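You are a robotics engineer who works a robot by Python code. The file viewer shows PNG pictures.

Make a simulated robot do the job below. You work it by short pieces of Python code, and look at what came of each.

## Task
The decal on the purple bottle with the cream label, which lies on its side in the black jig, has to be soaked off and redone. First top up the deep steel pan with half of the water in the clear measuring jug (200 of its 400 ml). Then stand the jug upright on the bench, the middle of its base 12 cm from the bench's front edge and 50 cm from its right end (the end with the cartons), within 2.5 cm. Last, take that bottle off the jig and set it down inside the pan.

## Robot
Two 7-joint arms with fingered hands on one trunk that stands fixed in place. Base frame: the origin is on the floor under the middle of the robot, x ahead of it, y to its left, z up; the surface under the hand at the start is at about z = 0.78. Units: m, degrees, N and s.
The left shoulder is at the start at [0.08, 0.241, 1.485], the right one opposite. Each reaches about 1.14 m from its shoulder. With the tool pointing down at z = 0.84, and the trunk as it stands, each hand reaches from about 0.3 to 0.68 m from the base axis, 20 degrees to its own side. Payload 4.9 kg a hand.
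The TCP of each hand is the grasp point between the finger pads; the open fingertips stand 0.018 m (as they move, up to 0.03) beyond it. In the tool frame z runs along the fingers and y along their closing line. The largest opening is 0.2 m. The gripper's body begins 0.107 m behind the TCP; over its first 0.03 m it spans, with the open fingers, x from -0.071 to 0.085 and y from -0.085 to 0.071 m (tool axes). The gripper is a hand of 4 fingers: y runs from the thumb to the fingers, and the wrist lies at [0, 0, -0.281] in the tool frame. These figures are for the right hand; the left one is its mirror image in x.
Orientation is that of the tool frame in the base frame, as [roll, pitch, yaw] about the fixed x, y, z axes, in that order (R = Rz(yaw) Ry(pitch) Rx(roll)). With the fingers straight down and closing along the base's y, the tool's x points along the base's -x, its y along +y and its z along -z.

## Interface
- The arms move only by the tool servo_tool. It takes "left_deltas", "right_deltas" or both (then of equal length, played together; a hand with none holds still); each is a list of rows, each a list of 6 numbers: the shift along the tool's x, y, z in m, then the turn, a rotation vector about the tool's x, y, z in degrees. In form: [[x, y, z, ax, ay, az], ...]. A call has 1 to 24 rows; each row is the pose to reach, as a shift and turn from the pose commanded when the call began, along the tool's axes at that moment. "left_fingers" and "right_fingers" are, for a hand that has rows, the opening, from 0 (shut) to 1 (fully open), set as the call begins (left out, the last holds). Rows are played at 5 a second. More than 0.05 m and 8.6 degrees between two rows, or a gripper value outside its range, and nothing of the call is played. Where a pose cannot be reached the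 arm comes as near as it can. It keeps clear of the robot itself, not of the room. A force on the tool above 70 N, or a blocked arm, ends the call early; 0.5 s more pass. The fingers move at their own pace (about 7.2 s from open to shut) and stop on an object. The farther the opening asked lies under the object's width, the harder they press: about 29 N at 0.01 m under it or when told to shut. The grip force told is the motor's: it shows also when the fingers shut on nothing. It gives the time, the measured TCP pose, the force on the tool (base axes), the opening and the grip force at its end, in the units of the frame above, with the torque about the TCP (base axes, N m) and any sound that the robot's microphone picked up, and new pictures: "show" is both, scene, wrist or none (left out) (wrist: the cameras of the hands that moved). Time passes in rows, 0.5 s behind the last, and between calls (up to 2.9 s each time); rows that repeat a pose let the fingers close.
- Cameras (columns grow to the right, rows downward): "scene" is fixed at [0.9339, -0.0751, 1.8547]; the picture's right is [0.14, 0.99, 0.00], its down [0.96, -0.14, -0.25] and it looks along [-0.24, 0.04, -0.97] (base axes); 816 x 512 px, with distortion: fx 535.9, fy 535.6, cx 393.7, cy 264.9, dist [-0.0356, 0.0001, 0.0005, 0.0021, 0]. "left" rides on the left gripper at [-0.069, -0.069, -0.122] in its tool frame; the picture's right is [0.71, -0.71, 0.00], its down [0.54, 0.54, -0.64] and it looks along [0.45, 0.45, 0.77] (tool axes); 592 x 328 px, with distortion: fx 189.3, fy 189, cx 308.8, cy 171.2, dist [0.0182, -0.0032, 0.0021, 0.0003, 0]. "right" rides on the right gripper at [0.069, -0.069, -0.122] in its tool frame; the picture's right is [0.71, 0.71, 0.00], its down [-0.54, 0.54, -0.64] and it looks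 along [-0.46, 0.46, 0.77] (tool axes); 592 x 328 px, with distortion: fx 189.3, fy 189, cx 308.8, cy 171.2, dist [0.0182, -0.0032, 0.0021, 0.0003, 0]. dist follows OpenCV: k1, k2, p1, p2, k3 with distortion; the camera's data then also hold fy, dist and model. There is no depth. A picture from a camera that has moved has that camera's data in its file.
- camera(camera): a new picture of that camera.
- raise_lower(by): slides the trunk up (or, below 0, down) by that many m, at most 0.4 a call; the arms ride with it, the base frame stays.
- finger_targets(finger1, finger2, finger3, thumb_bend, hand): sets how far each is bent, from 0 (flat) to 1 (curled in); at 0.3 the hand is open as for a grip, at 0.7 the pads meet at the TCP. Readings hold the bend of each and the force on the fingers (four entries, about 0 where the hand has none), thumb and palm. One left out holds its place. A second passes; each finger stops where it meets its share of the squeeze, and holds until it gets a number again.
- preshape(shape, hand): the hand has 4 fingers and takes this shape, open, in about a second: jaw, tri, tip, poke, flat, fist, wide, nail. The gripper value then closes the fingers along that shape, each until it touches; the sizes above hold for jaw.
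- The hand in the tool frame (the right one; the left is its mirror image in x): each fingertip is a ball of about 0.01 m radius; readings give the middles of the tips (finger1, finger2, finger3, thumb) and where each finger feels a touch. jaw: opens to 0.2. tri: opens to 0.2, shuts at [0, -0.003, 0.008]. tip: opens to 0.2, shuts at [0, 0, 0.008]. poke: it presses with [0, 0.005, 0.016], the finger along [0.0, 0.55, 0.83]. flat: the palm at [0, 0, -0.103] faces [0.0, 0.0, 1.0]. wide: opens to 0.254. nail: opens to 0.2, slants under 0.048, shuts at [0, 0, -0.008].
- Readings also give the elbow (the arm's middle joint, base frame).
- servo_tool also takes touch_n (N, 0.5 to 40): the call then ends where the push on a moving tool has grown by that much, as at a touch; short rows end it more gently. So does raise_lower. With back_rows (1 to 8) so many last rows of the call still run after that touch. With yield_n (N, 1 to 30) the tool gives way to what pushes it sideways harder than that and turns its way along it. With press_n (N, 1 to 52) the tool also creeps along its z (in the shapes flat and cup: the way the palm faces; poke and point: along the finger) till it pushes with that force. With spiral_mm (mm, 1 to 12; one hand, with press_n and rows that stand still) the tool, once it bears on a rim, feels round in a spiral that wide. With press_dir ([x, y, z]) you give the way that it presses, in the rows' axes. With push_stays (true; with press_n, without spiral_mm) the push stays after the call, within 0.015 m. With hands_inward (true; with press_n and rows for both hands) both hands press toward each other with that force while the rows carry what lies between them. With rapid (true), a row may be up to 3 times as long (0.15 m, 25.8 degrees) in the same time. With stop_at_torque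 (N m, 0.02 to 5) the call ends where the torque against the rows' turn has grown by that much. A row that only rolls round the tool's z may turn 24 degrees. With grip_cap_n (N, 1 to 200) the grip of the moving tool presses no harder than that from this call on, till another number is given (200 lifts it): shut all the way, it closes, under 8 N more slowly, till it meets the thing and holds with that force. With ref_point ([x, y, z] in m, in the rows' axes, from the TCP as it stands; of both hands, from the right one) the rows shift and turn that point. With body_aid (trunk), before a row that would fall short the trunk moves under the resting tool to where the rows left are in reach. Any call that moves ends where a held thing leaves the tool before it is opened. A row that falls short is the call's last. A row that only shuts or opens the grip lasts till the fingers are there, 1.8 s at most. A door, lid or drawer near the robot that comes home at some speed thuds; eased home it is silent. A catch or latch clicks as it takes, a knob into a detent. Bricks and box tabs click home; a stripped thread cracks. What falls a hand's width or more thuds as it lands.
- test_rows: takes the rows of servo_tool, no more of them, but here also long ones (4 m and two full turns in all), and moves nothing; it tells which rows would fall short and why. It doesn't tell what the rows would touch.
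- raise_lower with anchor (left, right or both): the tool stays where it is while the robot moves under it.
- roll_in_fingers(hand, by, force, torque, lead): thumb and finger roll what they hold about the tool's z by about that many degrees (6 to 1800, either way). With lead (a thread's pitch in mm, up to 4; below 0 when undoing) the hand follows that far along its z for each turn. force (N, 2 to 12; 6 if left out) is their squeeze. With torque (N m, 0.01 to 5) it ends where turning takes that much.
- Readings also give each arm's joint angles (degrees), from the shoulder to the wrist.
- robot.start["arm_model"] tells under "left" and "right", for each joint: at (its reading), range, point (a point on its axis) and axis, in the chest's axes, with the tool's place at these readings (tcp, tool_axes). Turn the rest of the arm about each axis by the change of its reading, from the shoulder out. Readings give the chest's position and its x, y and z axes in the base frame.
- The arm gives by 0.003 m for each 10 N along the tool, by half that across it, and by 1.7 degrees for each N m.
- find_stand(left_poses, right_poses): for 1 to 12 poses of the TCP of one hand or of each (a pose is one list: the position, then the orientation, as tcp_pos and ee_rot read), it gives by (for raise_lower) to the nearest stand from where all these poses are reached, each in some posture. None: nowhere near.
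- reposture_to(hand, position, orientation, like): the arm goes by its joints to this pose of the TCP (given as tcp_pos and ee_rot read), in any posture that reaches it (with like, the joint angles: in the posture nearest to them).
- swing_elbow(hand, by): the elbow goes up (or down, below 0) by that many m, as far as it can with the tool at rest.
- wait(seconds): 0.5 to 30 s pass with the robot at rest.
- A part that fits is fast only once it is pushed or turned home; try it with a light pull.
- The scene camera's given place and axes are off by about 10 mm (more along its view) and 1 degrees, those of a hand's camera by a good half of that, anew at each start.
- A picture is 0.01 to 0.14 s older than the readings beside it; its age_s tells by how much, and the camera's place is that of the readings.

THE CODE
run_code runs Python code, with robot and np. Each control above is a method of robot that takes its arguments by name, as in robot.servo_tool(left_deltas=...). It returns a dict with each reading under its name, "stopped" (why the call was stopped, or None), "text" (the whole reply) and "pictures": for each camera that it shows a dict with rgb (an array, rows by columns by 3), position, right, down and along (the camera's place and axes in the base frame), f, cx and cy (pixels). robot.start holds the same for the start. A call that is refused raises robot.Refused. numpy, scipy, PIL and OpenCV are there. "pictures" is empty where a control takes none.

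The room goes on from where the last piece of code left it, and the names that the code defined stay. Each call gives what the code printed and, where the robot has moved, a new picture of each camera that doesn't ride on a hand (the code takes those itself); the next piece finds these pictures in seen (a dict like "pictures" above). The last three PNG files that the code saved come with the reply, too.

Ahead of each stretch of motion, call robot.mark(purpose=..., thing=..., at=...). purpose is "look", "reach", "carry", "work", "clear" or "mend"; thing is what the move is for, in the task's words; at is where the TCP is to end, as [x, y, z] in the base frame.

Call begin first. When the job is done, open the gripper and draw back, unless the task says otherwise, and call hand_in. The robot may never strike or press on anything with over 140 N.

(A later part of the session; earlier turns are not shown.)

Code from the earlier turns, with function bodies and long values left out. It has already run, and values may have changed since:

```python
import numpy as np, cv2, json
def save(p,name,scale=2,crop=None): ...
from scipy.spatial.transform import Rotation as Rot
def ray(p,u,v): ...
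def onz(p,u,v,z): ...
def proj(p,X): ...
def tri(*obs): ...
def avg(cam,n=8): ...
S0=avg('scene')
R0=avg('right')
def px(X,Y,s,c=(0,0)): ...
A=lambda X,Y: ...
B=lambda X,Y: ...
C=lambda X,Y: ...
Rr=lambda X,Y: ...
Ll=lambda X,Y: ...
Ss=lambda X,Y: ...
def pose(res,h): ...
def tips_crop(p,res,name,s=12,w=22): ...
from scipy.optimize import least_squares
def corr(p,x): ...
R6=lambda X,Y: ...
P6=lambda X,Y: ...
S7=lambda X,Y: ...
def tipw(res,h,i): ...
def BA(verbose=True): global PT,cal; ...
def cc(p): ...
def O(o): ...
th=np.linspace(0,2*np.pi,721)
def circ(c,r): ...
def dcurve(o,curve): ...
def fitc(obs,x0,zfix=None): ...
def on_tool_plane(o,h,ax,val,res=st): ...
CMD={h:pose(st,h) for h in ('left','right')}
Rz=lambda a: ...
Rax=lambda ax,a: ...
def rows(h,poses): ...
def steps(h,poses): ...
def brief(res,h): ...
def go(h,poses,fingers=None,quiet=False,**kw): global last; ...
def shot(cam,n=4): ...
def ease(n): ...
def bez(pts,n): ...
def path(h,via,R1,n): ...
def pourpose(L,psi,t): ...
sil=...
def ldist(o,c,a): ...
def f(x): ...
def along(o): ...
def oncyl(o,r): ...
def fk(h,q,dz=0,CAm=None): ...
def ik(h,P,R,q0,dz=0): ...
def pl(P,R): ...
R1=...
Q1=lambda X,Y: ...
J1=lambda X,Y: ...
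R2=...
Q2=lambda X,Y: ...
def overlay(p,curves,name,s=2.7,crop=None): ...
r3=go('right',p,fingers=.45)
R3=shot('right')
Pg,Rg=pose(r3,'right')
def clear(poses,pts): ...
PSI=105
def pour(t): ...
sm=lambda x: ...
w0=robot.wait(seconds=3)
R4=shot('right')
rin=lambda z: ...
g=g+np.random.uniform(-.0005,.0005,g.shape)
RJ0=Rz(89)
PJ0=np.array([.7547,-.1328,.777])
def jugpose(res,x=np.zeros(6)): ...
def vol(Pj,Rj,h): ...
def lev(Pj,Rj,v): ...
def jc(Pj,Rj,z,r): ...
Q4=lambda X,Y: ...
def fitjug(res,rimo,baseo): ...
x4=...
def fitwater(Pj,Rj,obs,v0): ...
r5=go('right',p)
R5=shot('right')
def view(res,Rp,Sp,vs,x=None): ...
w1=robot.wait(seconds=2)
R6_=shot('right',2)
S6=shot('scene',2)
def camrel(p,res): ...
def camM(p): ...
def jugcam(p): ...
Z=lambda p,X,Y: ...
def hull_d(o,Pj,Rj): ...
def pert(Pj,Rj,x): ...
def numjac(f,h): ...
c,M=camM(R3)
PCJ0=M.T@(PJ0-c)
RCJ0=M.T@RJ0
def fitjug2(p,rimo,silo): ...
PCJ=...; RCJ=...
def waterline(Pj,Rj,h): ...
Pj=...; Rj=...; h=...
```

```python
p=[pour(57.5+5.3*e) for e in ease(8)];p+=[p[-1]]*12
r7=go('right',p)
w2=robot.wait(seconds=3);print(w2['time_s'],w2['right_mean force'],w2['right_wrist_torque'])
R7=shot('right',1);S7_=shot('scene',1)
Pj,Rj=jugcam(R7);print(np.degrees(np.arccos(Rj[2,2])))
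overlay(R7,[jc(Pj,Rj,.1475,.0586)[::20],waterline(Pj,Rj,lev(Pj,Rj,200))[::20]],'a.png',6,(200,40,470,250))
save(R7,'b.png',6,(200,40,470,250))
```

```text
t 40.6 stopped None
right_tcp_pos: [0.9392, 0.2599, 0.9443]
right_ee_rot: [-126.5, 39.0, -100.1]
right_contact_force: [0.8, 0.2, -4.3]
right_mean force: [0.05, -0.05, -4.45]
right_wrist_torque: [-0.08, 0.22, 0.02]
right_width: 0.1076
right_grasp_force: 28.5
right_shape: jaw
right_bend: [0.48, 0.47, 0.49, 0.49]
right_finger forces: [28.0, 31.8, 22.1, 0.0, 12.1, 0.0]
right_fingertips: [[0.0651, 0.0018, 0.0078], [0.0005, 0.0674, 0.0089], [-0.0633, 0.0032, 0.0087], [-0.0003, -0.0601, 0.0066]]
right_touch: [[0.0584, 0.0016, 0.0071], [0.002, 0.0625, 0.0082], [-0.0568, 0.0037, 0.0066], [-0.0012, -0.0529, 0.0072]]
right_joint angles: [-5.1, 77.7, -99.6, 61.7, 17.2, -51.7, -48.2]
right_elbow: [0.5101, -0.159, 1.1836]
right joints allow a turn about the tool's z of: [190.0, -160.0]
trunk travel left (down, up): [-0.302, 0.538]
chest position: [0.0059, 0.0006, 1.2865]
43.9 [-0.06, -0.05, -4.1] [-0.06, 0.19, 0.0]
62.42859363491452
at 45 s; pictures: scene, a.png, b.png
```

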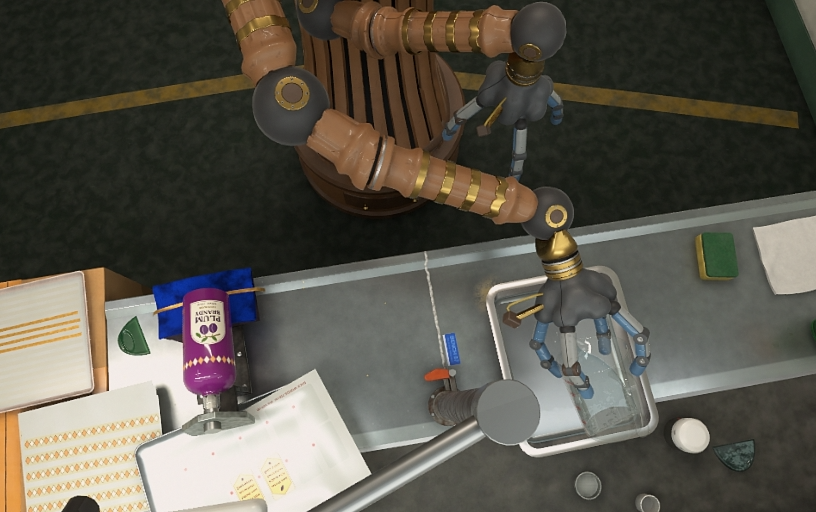

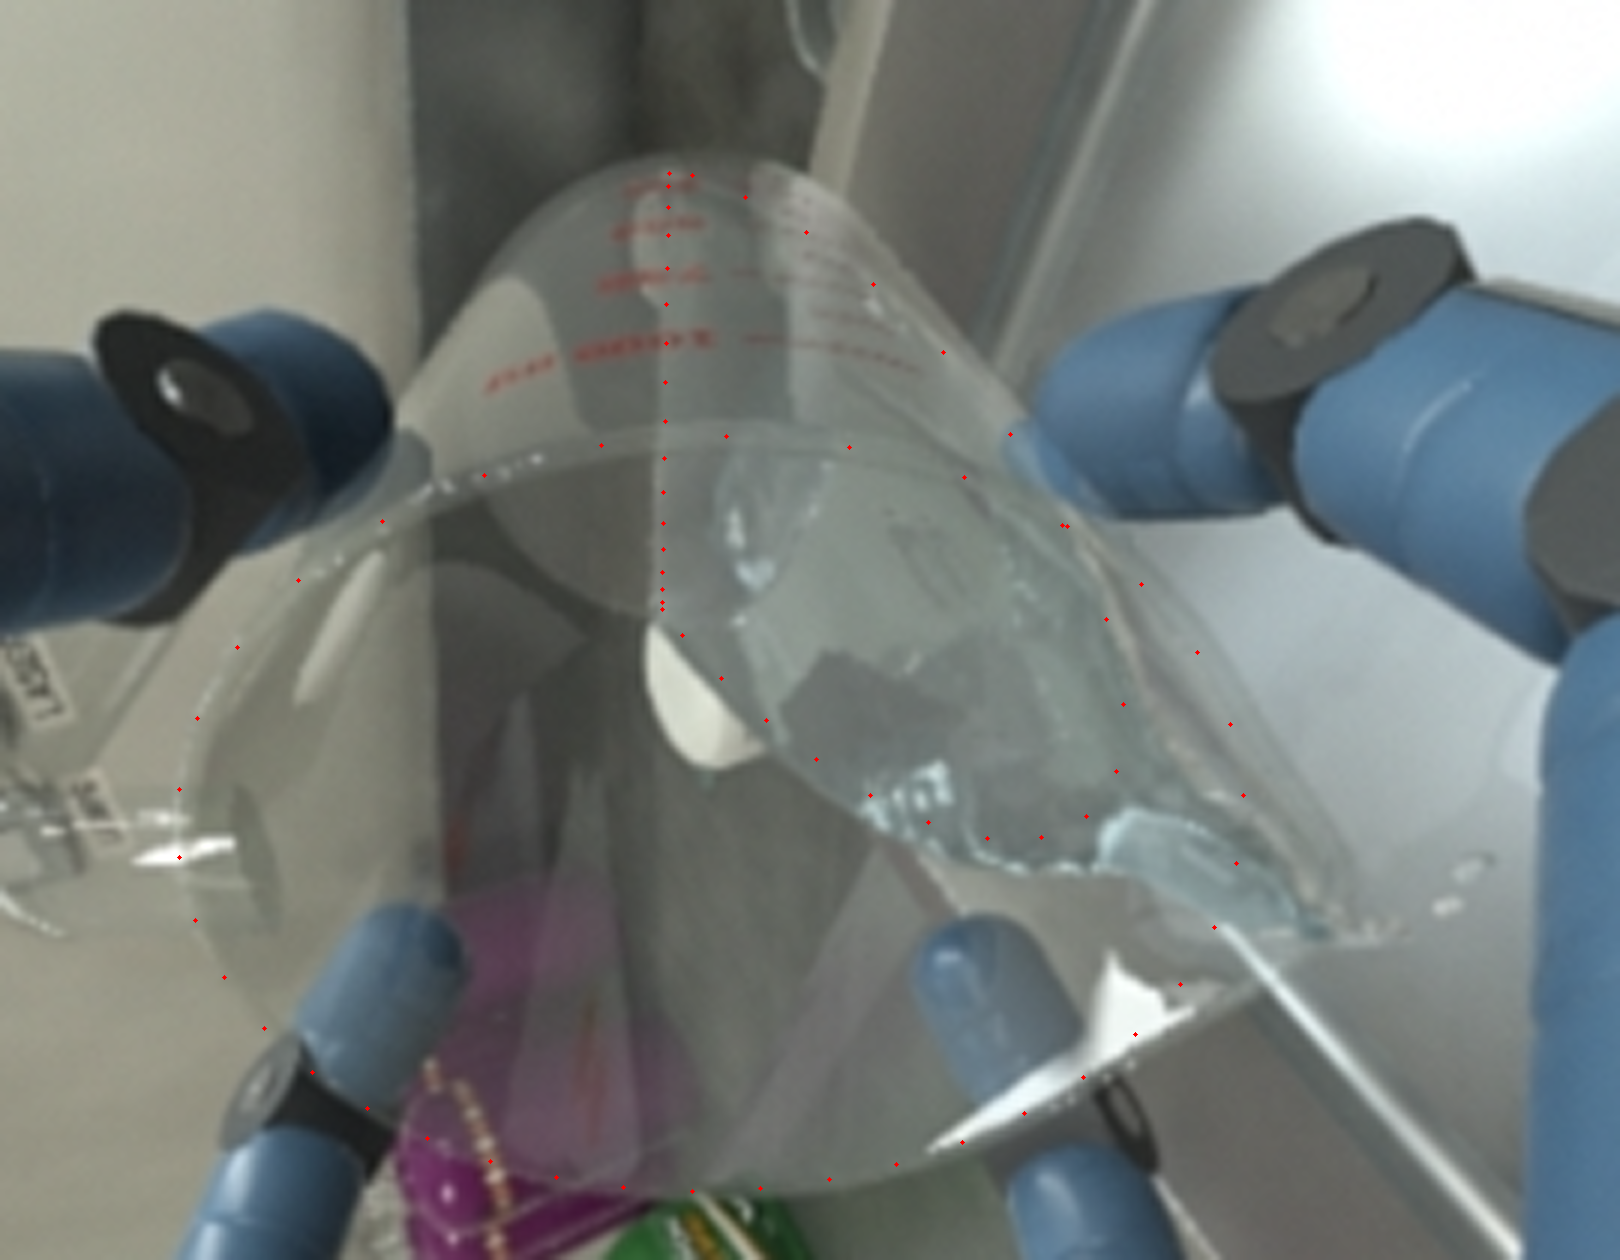

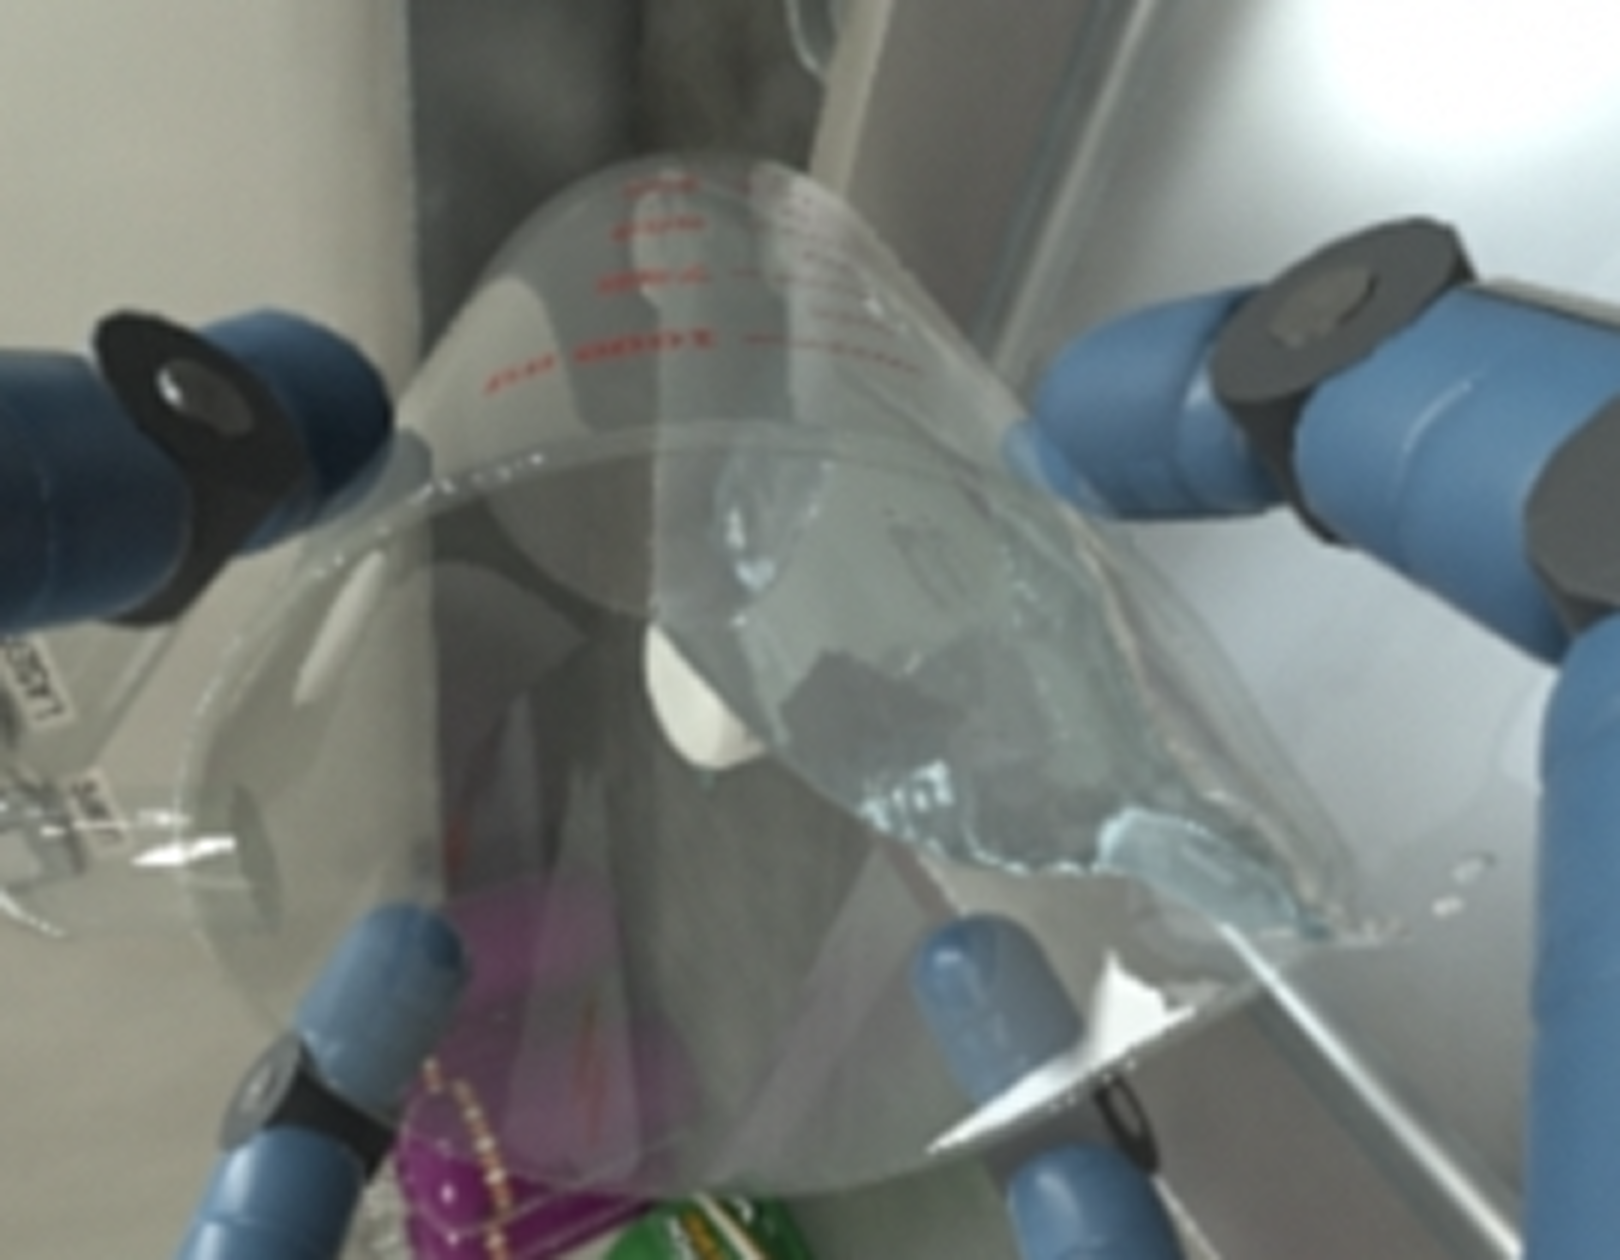

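```python
R8=shot('right',1)
Pj,Rj=jugcam(R7);h,v,e=fitwater(Pj,Rj,[Z(R7,*a) for a in [(660,630),(710,690),(765,745),(830,795),(900,838),(985,865),(1030,872),(659,380),(654,520)]],220)
print(v,e,'head',h-(Pj+Rj@[.071,0,.1475])[2])
for n,(X,Y) in {250:(900,96),500:(900,128),750:(900,169),1000:(925,223)}.items():
    oo,d=ray(*O((R2,*px(X,Y,7,(190,50)))))
    ts=np.linspace(.05,.3,5000);W=oo+ts[:,None]*d;z=W[:,2]-.777;i=np.argmax(np.linalg.norm(W[:,:2]-PJ0[:2],axis=1)<rin(z)+.002);print(n,z[i].round(4),(g[:,2]<z[i]).sum()/1000)
Pj,Rj=jugcam(R8);print(np.degrees(np.arccos(Rj[2,2])))
overlay(R8,[waterline(Pj,Rj,lev(Pj,Rj,200))[::20]],'a.png',6,(200,40,470,250))
```

```text
230.728 [0.5 0.8 1.  0.7 0.7 0.3 0.2 1.6 0.9] head 0.0034910716038072387
250 0.0288 177.531
500 0.0633 452.231
750 0.0956 735.165
1000 0.1246 1011.423
62.43270918728476
at 48 s; pictures: a.png
```

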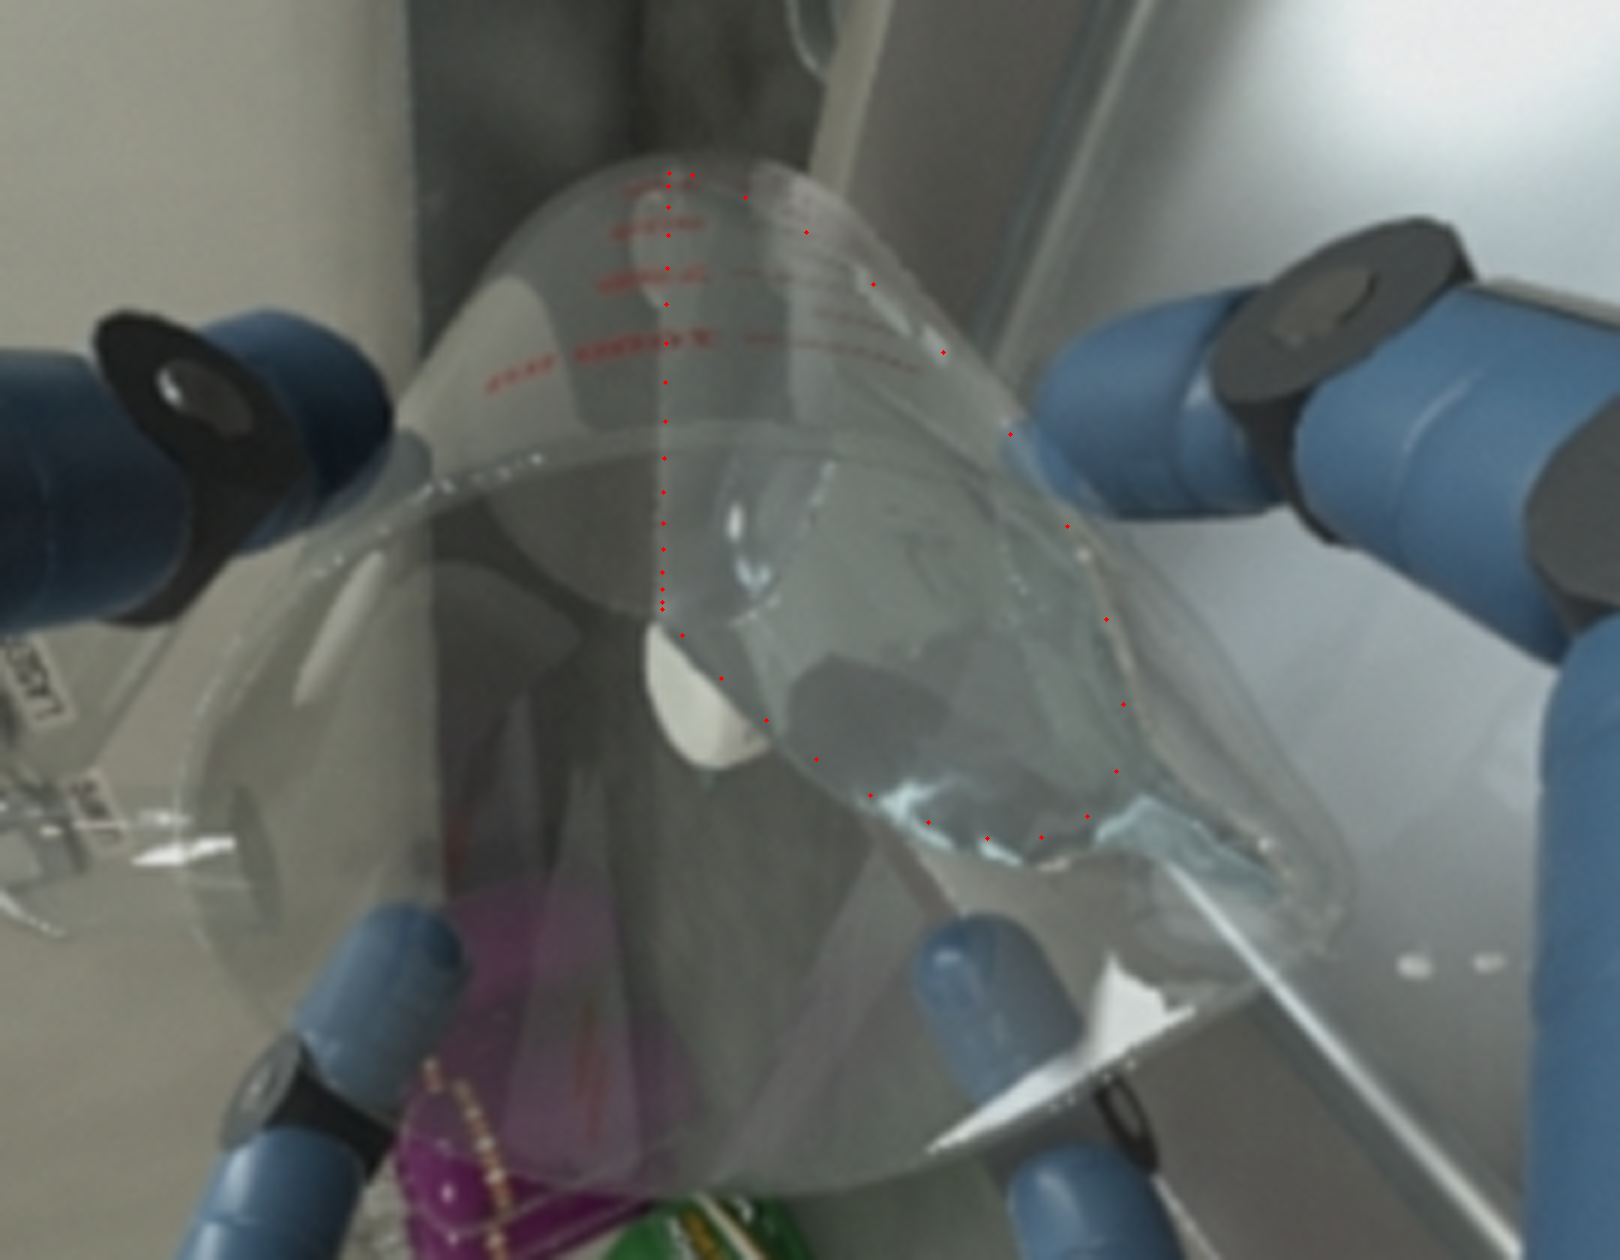

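```python
p=[pour(62.8+1.1*e) for e in ease(3)];p+=[p[-1]]*20
r9=go('right',p)
R9=shot('right',1)
Pj,Rj=jugcam(R9);print(np.degrees(np.arccos(Rj[2,2])))
overlay(R9,[waterline(Pj,Rj,lev(Pj,Rj,200))[::20]],'a.png',6,(200,40,470,250))
```

```text
t 56.1 stopped None
right_tcp_pos: [0.9381, 0.2591, 0.9445]
right_ee_rot: [-125.1, 39.5, -99.1]
right_contact_force: [0.6, -0.1, -3.9]
right_mean force: [-0.03, -0.06, -3.86]
right_wrist_torque: [-0.04, 0.18, 0.01]
right_width: 0.1076
right_grasp_force: 28.7
right_shape: jaw
right_bend: [0.48, 0.47, 0.49, 0.49]
right_finger forces: [27.9, 31.9, 22.2, 0.1, 12.2, 0.0]
right_fingertips: [[0.0651, 0.0018, 0.0078], [0.0005, 0.0674, 0.0089], [-0.0633, 0.0032, 0.0087], [-0.0003, -0.0601, 0.0066]]
right_touch: [[0.058, 0.0016, 0.007], [0.0021, 0.0622, 0.0081], [-0.0559, 0.004, 0.0065], [-0.001, -0.0529, 0.0062]]
right_joint angles: [-5.0, 77.2, -99.7, 62.0, 15.0, -51.8, -46.6]
right_elbow: [0.5095, -0.1623, 1.1829]
right joints allow a turn about the tool's z of: [180.0, -160.0]
trunk travel left (down, up): [-0.302, 0.538]
chest position: [0.0058, 0.0006, 1.2865]
63.732778479915545
at 57 s; pictures: scene, a.png
```

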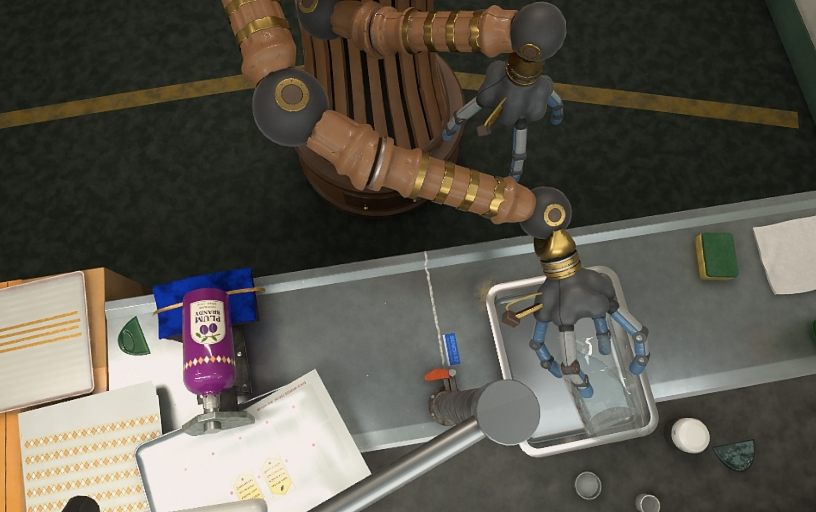

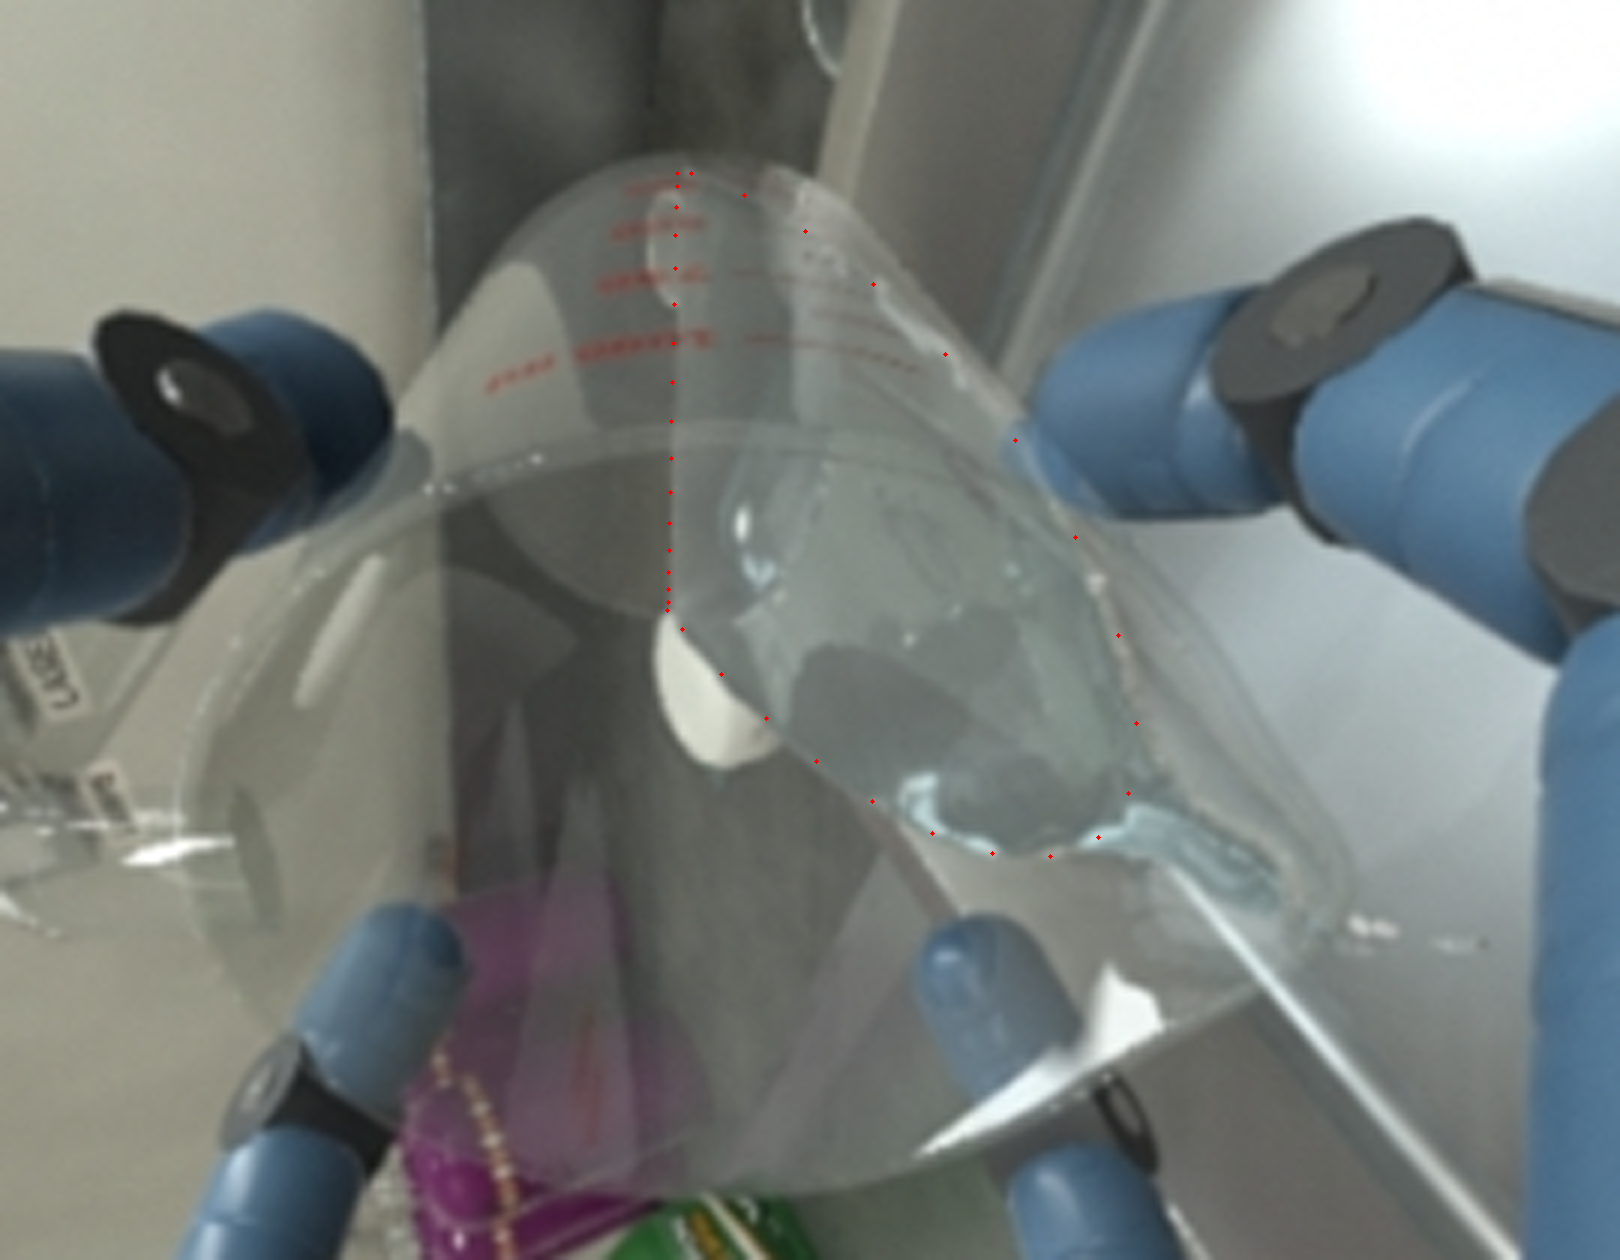

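```python
p=[pour(63.9-21.9*e) for e in ease(11)];p+=[p[-1]]*11
r10=go('right',p)
R10=shot('right',2);S10=shot('scene',2)
Pj,Rj=jugcam(R10);print(np.degrees(np.arccos(Rj[2,2])))
cur=[waterline(Pj,Rj,lev(Pj,Rj,200))[::20],jc(Pj,Rj,.1475,.0586)[::20]]
overlay(R10,cur,'a.png',6,(200,40,470,250));overlay(S10,cur,'b.png',10,(550,330,680,460))
```

```text
t 64.7 stopped None
right_tcp_pos: [0.9578, 0.2655, 0.9709]
right_ee_rot: [-147.7, 28.5, -111.7]
right_contact_force: [0.5, 0.5, -4.0]
right_mean force: [-0.15, 0.16, -3.63]
right_wrist_torque: [-0.06, 0.13, 0.0]
right_width: 0.1076
right_grasp_force: 28.7
right_shape: jaw
right_bend: [0.48, 0.47, 0.49, 0.49]
right_finger forces: [27.6, 31.6, 22.3, 0.1, 12.2, 0.0]
right_fingertips: [[0.0651, 0.0018, 0.0078], [0.0005, 0.0674, 0.0089], [-0.0633, 0.0032, 0.0087], [-0.0003, -0.0601, 0.0066]]
right_touch: [[0.0583, 0.0027, 0.0071], [0.0014, 0.0614, 0.0079], [-0.0571, 0.0038, 0.0072], [-0.0012, -0.0526, 0.0068]]
right_joint angles: [-13.3, 83.3, -92.2, 41.7, 54.5, -53.5, -81.9]
right_elbow: [0.5028, -0.0987, 1.229]
right joints allow a turn about the tool's z of: [270.0, -90.0]
trunk travel left (down, up): [-0.302, 0.538]
chest position: [0.0071, 0.001, 1.2846]
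42.22415461617117
at 65 s; pictures: scene, a.png, b.png
```

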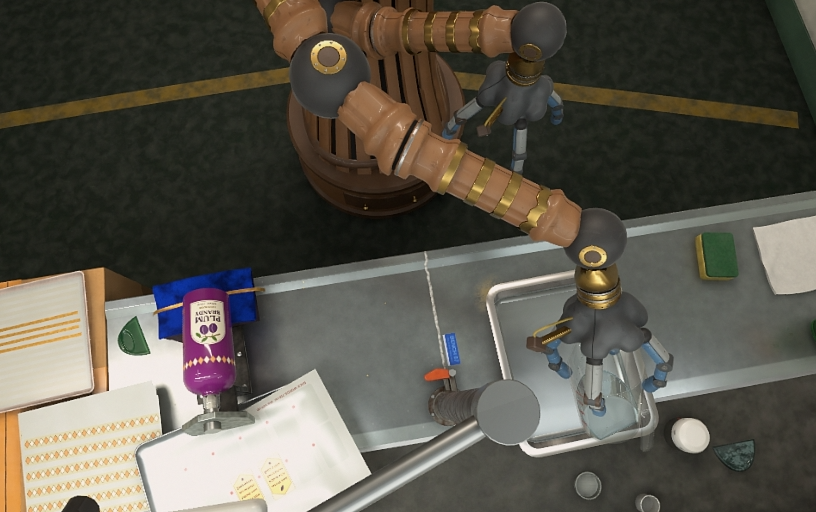

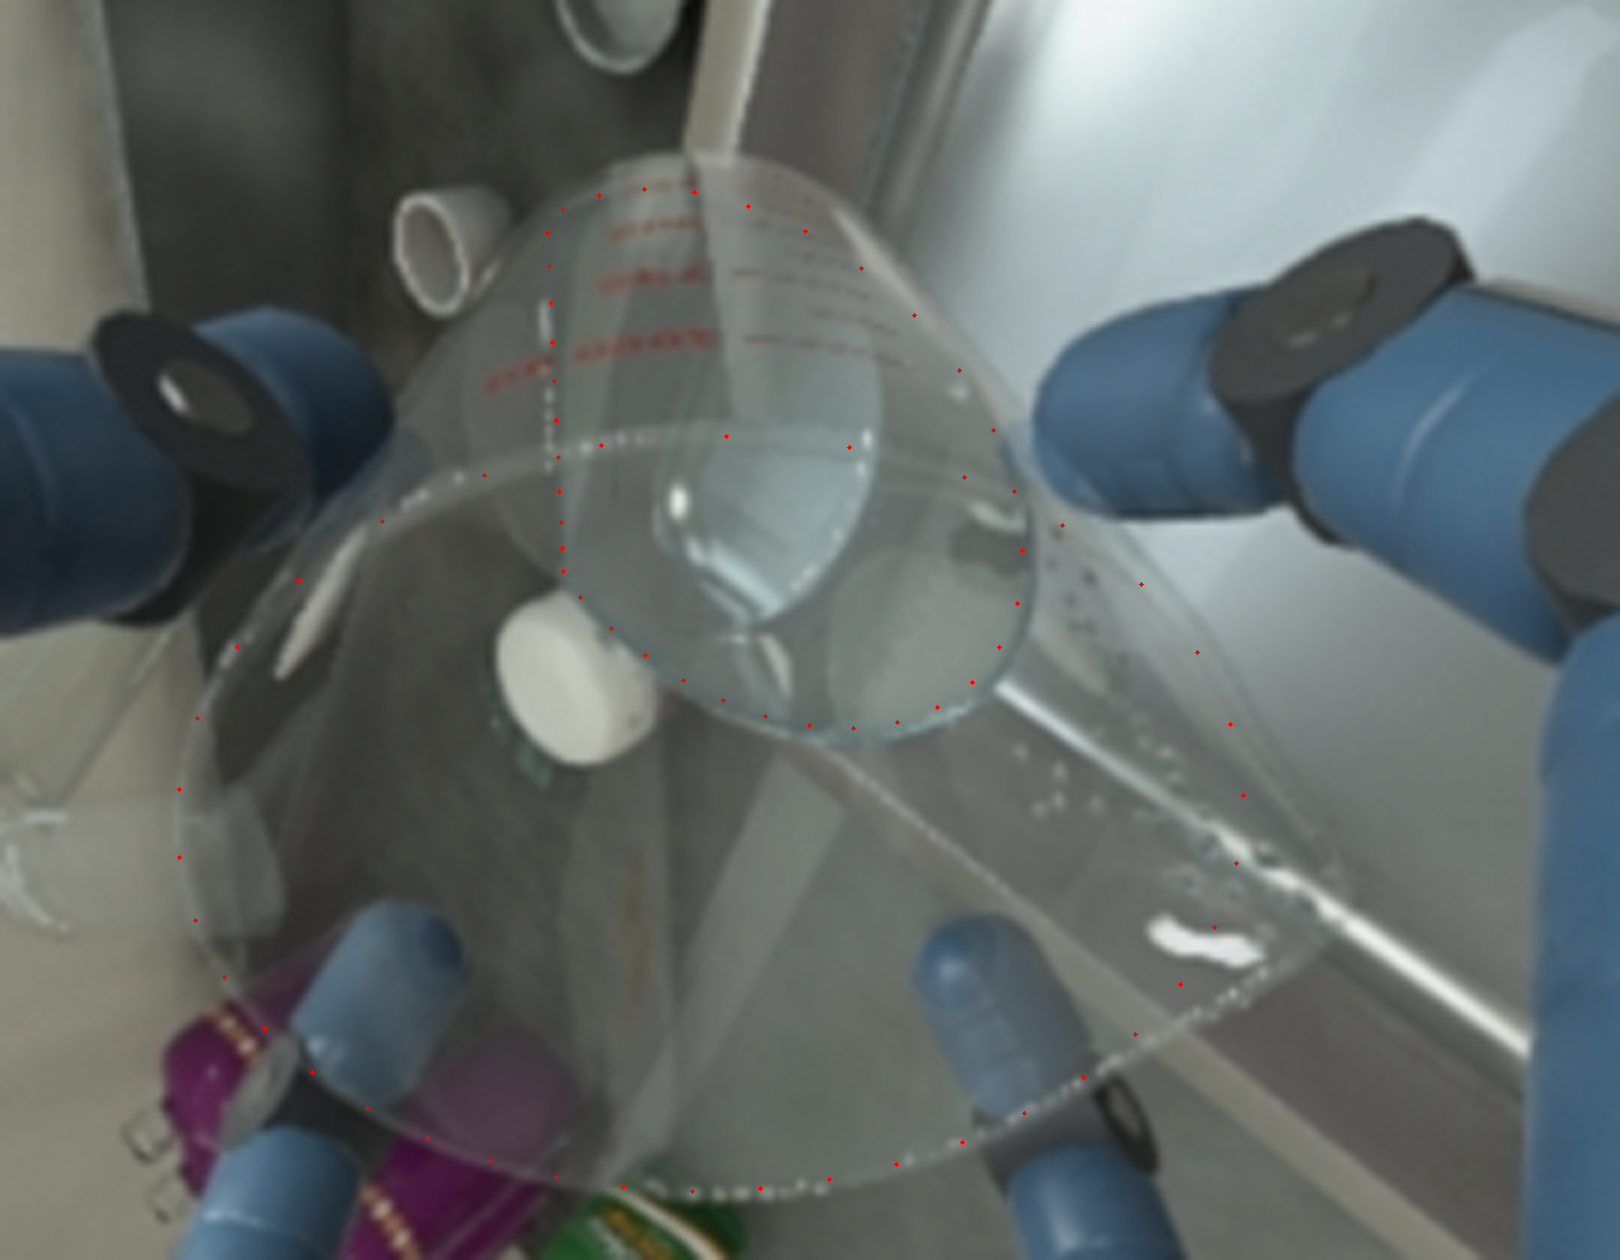

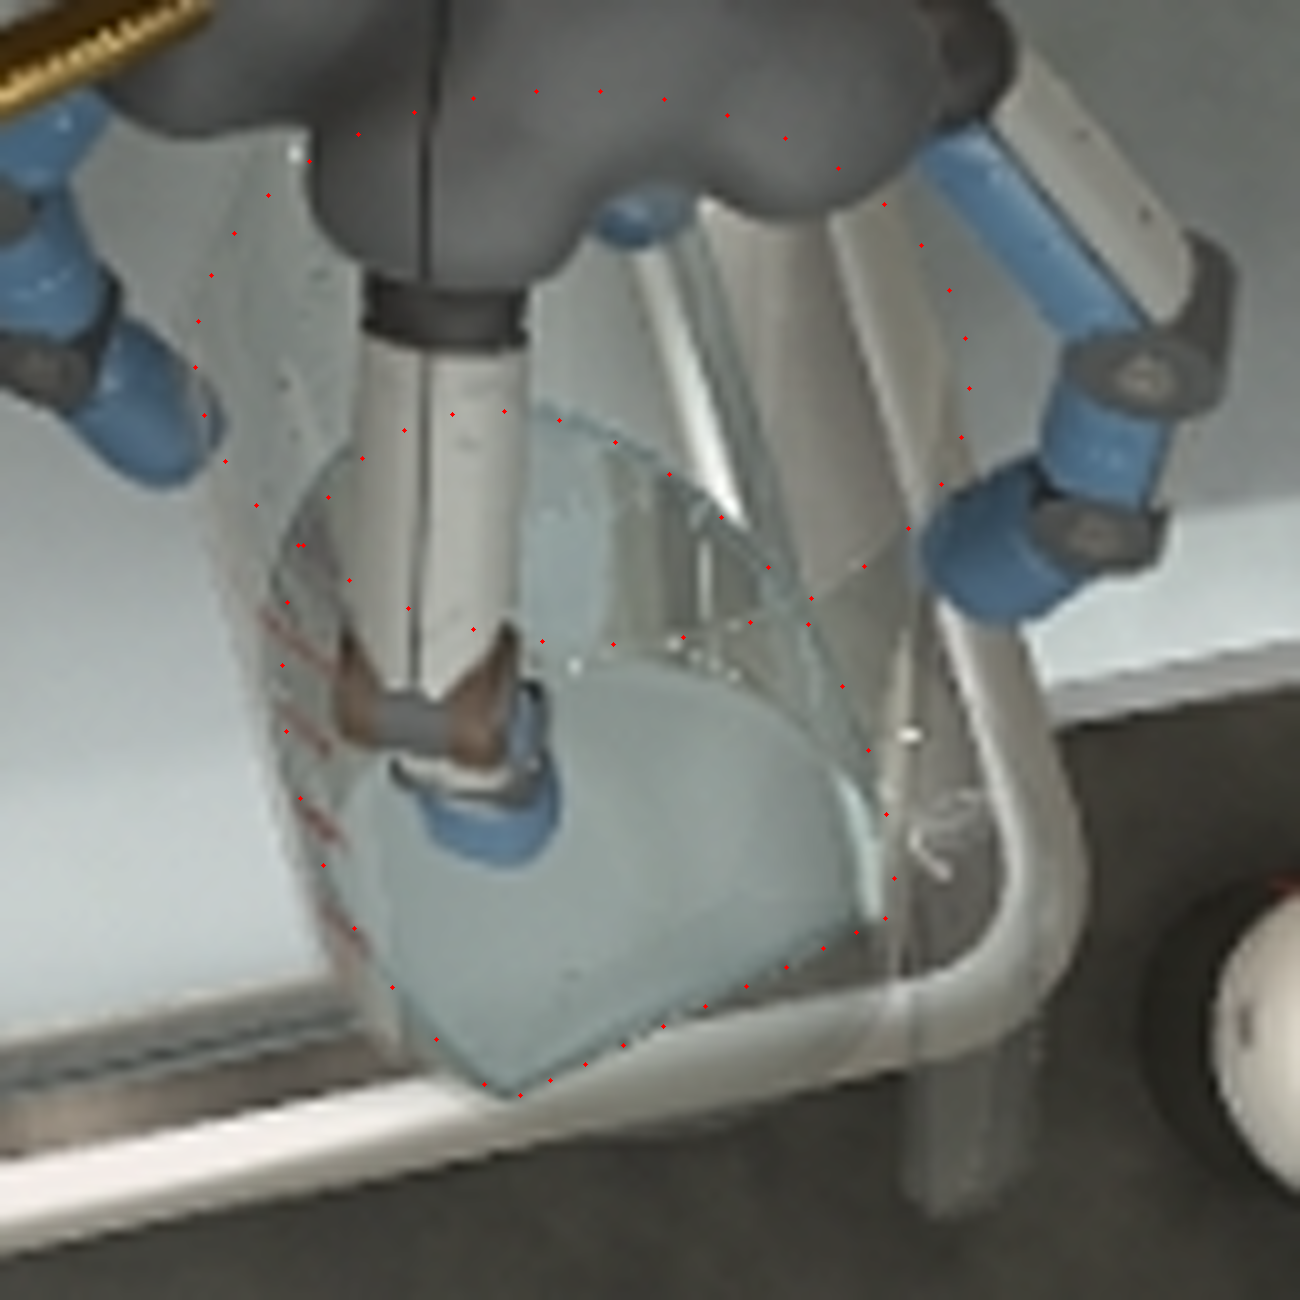

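```python
c,M=camM(R3);Pj=c+M@PCJ;Rj=M@RCJ;off=Pj-Pg;print('base offset',off,Rj[:,2])
TGT=np.array([.6505+.12,-.6455+.5,.777])
G2=TGT-off;print(G2)
n=24
ps=bez([CMD['right'][0],[.80,.22,1.012],[.74,.12,1.003],[.735,-.11,1.003],G2+[0,0,.15],G2+[0,0,.009]],n)
u=1-np.arange(1,n+1)/n
back=[(p,pourpose([0,0,0],-1+(PSI+1)*sm((k-.08)/.92),42*sm((k-.45)/.55))[1]) for p,k in zip(ps,u)]
print(steps('right',back));t=robot.test_rows(right_deltas=rows('right',back))['text'];print(t)
if 'every row is in reach' in t:
    robot.mark(purpose='carry',thing='clear measuring jug to its spot on the bench',at=[*map(float,G2)])
    r11=go('right',back,quiet=True);print(r11['stopped'],r11['right_tcp_pos'],r11['right_ee_rot'],r11['right_contact_force'])
    if not r11['stopped']:
        P,R=CMD['right']
        r12=go('right',[(P-[0,0,.002*i],R) for i in range(1,9)],touch_n=3.0)
    R12=shot('right');save(R12,'a.png',2.7)
```

```text
base offset [ 0.0017  0.0008 -0.1252] [0.011  0.0027 0.9999]
[ 0.7688 -0.1463  0.9022]
(np.float64(0.03738861331966784), np.float64(8.093298743648676))
every row is in reach
right fingertips at the last pose, as now bent (base frame): [[0.725, -0.098, 0.904], [0.817, -0.099, 0.904], [0.814, -0.19, 0.904], [0.725, -0.188, 0.905]]
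None [0.7705, -0.1468, 0.9118] [179.8, -0.3, 133.9] [0.7, -0.8, -2.7]
t 72.8 stopped stopped in row 7 (right hand): the force on the tool changed by as much as was asked; the commanded pose now lies on the row's line, as far along as the tool got
right_tcp_pos: [0.7688, -0.1465, 0.9019]
right_ee_rot: [179.8, -0.2, 133.9]
right_contact_force: [1.2, -0.9, -1.3]
right_wrist_torque: [0.01, -0.03, 0.0]
right_width: 0.1071
right_grasp_force: 29.0
right_shape: jaw
right_bend: [0.48, 0.47, 0.49, 0.49]
right_finger forces: [27.6, 31.5, 23.5, 0.1, 13.1, 0.0]
right_fingertips: [[0.0638, 0.0019, 0.0074], [0.0005, 0.0674, 0.0089], [-0.0633, 0.0032, 0.0087], [-0.0003, -0.0601, 0.0066]]
right_touch: [[0.0583, 0.0012, 0.0069], [0.0011, 0.0616, 0.0079], [-0.0575, 0.0036, 0.007], [-0.001, -0.0532, 0.0074]]
right_joint angles: [31.9, 72.6, -81.7, 83.5, 71.6, -95.5, 5.4]
right_elbow: [0.4671, -0.4321, 1.1576]
right joints allow a turn about the tool's z of: [180.0, -180.0]
trunk travel left (down, up): [-0.303, 0.537]
chest position: [0.0065, -0.0015, 1.2855]
stopped in row 7 (right hand): the force on the tool changed by as much as was asked; the commanded pose now lies on the row's line, as far along as the tool got
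at 73 s; pictures: scene, a.png
```

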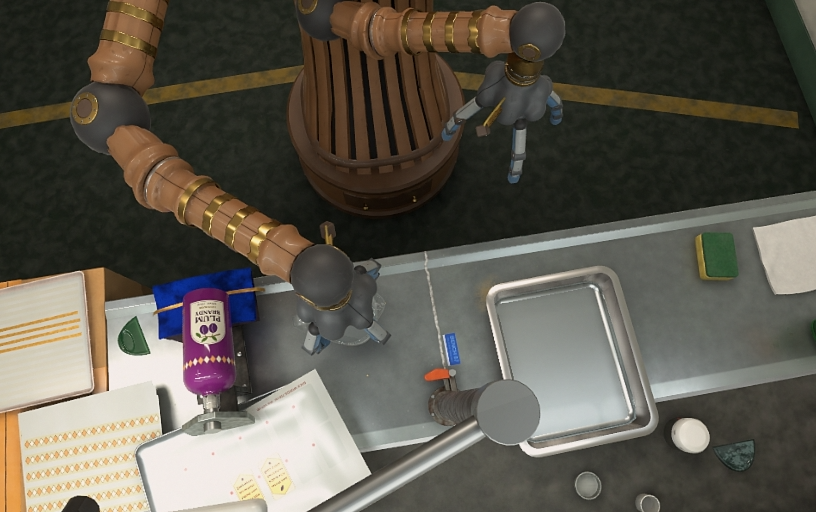

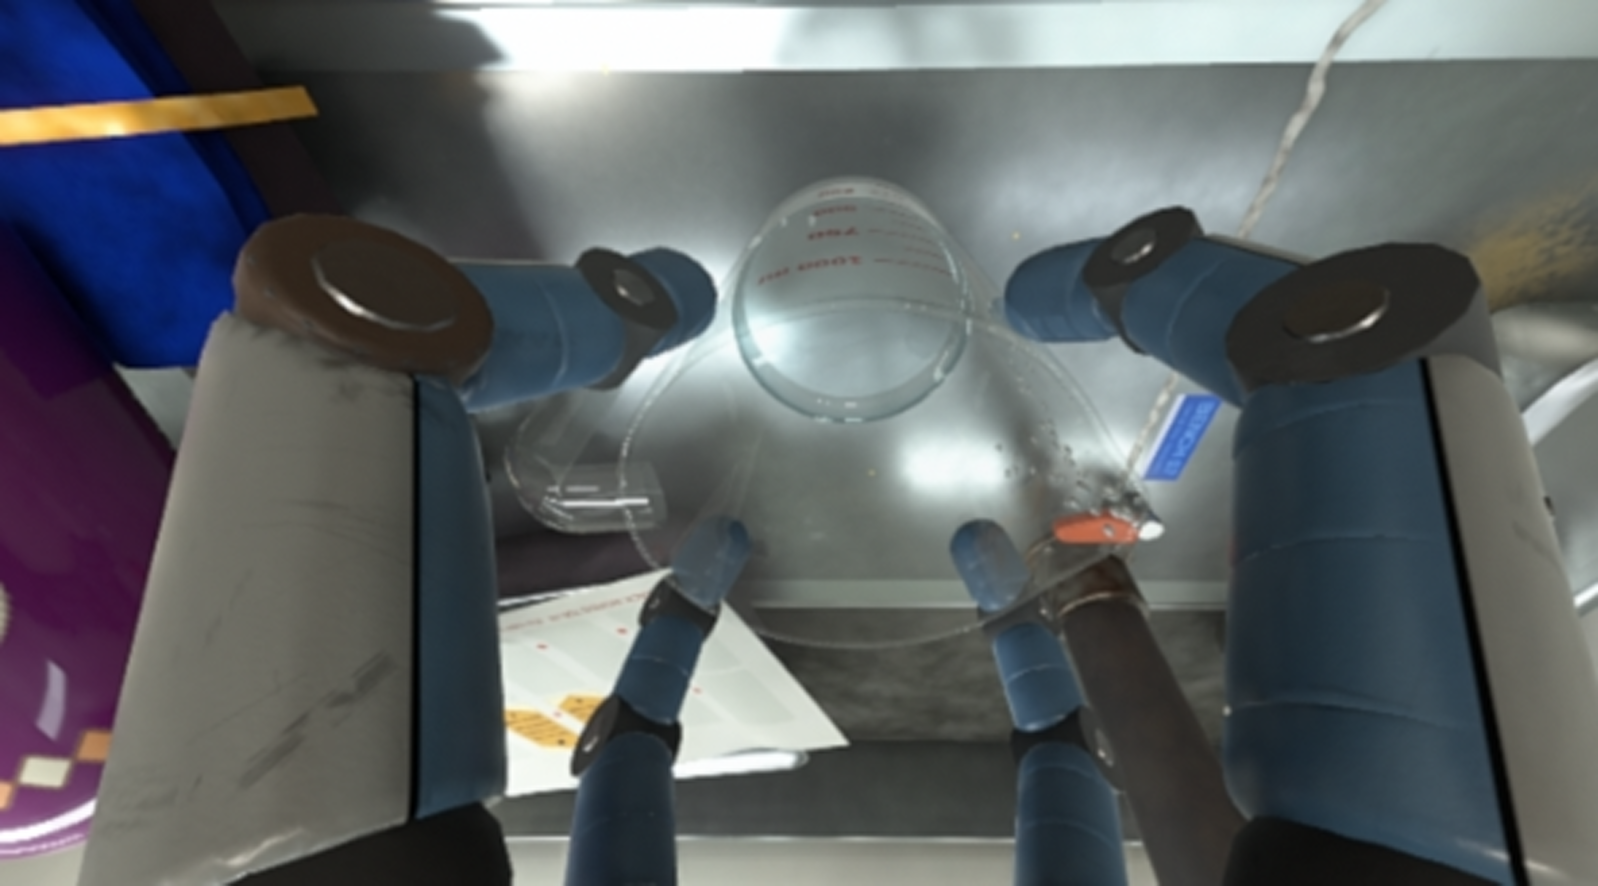

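```python
K1=lambda X,Y:(R1,*px(X,Y,8,(50,0)))
Q3=lambda X,Y:(R3,*px(X,Y,2.7));Q12=lambda X,Y:(R12,*px(X,Y,2.7))
sil2=sil[1:4]+sil[5:8]+sil[9:]+[K1(1090,770),K1(1140,895),K1(1185,1010),K1(412,385),K1(460,490),K1(735,1110),Q3(60,320),Q3(150,445),Q12(60,285),Q12(160,425)]
def f(x):
    c=np.array([.78,x[0],x[1]]);a=np.array([1,x[2],x[3]]);a/=np.linalg.norm(a)
    return [ldist(o,c,a)-x[4] for o in sil2]
s_=least_squares(f,[-.39,.917,0.05,0.27,.042],x_scale=.01);x=s_.x;print(x,s_.fun.round(4))
bc=np.array([.78,x[0],x[1]]);ba=np.array([1,x[2],x[3]]);ba/=np.linalg.norm(ba);br=x[4]
print('yaw',np.degrees(np.arctan2(ba[1],ba[0])),'pitch',np.degrees(np.arcsin(ba[2])))
print('base',oncyl(B(640,228),br),oncyl(R6(980,555),br),'band',oncyl(B(640,657),br),oncyl(R6(670,930),br))
N1=lambda X,Y:(S0,*px(X,Y,16,(175,380)));N2=lambda X,Y:(R0,*px(X,Y,20,(200,145)))
for n,o in dict(topL=(N1(365,570),N2(500,725),K1(985,1452)),topR=(N1(635,510),N2(775,865),K1(1100,1452)),shL=(N1(115,735),N2(210,330),K1(932,1385)),shR=(N1(1135,505),N2(1140,845),K1(1402,1302)),botR=(N2(1170,630),K1(1345,1305)),).items(): print(n,*tri(*[O(a) for a in o]))
def curve_tri(o,poly):
    best=None
    for a,b in zip(poly,poly[1:]):
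        for t in np.linspace(0,1,60):
            X,e=tri(O(o),O((a[0],a[1]+(b[1]-a[1])*t,a[2]+(b[2]-a[2])*t)))
            if best is None or e[0]<best[1]:best=(X,e[0])
    return best
band1=[K1(*a) for a in [(315,358),(450,335),(620,315),(780,293),(950,288),(1200,272),(1320,260)]]
for a in [(700,212),(760,275),(830,335),(900,400),(960,447),(1020,500),(1080,568),(1150,628)]: print('band',*curve_tri(R6(*a),band1))
edge=[B(*a) for a in [(318,215),(400,207),(500,178),(600,152),(700,130),(800,112),(905,105)]]
for a in [(860,75),(930,150),(1000,240),(1080,330),(1160,425),(1220,495)]: print('near edge',*curve_tri(R6(*a),edge))
print('base centre',bc-.077*ba)
save(R1,'a.png',16,(150,130,240,200))
```

```text
[-0.3923  0.9164  0.0549  0.2609  0.0423] [ 0.      0.0001  0.0008 -0.0006  0.     -0.001   0.0001  0.0005  0.0003 -0.0002 -0.0006  0.0014  0.0005 -0.0012  0.0008  0.0026 -0.001  -0.001
  0.0001 -0.0005 -0.0001 -0.001  -0.0001]
yaw 3.1437189025778025 pitch 14.60253975631806
base -0.07672148267319832 -0.07694920562584151 band 0.058231624062351786 0.05809706354592038
topL [ 0.9129 -0.4005  0.973 ] [0.0004, 0.0004, 0.0005]
topR [ 0.9112 -0.372   0.9737] [0.0009, 0.0008, 0.0004]
shL [ 0.9242 -0.4405  0.9362] [0.0012, 0.0011, 0.0013]
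shR [ 0.9187 -0.3285  0.9222] [0.0079, 0.0099, 0.0133]
botR [ 0.9148 -0.3383  0.9097] [0.0013, 0.0013]
band [ 0.7049 -0.5039  0.8589] 0.0
band [ 0.7023 -0.4833  0.8697] 0.0
band [ 0.6996 -0.461   0.8701] 0.0
band [ 0.6973 -0.4365  0.8715] 0.0
band [ 0.6952 -0.4151  0.865 ] 0.0
band [ 0.6934 -0.3911  0.8617] 0.0
band [ 0.692  -0.3654  0.8716] 0.0
band [ 0.6911 -0.3305  0.8577] 0.0
near edge [ 0.6527 -0.4925  0.8505] 0.0
near edge [ 0.651  -0.4693  0.8512] 0.0001
near edge [ 0.6508 -0.4425  0.8603] 0.0
near edge [ 0.6492 -0.4121  0.8646] 0.0001
near edge [ 0.6483 -0.3781  0.8675] 0.0
near edge [ 0.6477 -0.3505  0.8677] 0.0001
base centre [ 0.7056 -0.3964  0.897 ]
at 73 s; pictures: a.png
```

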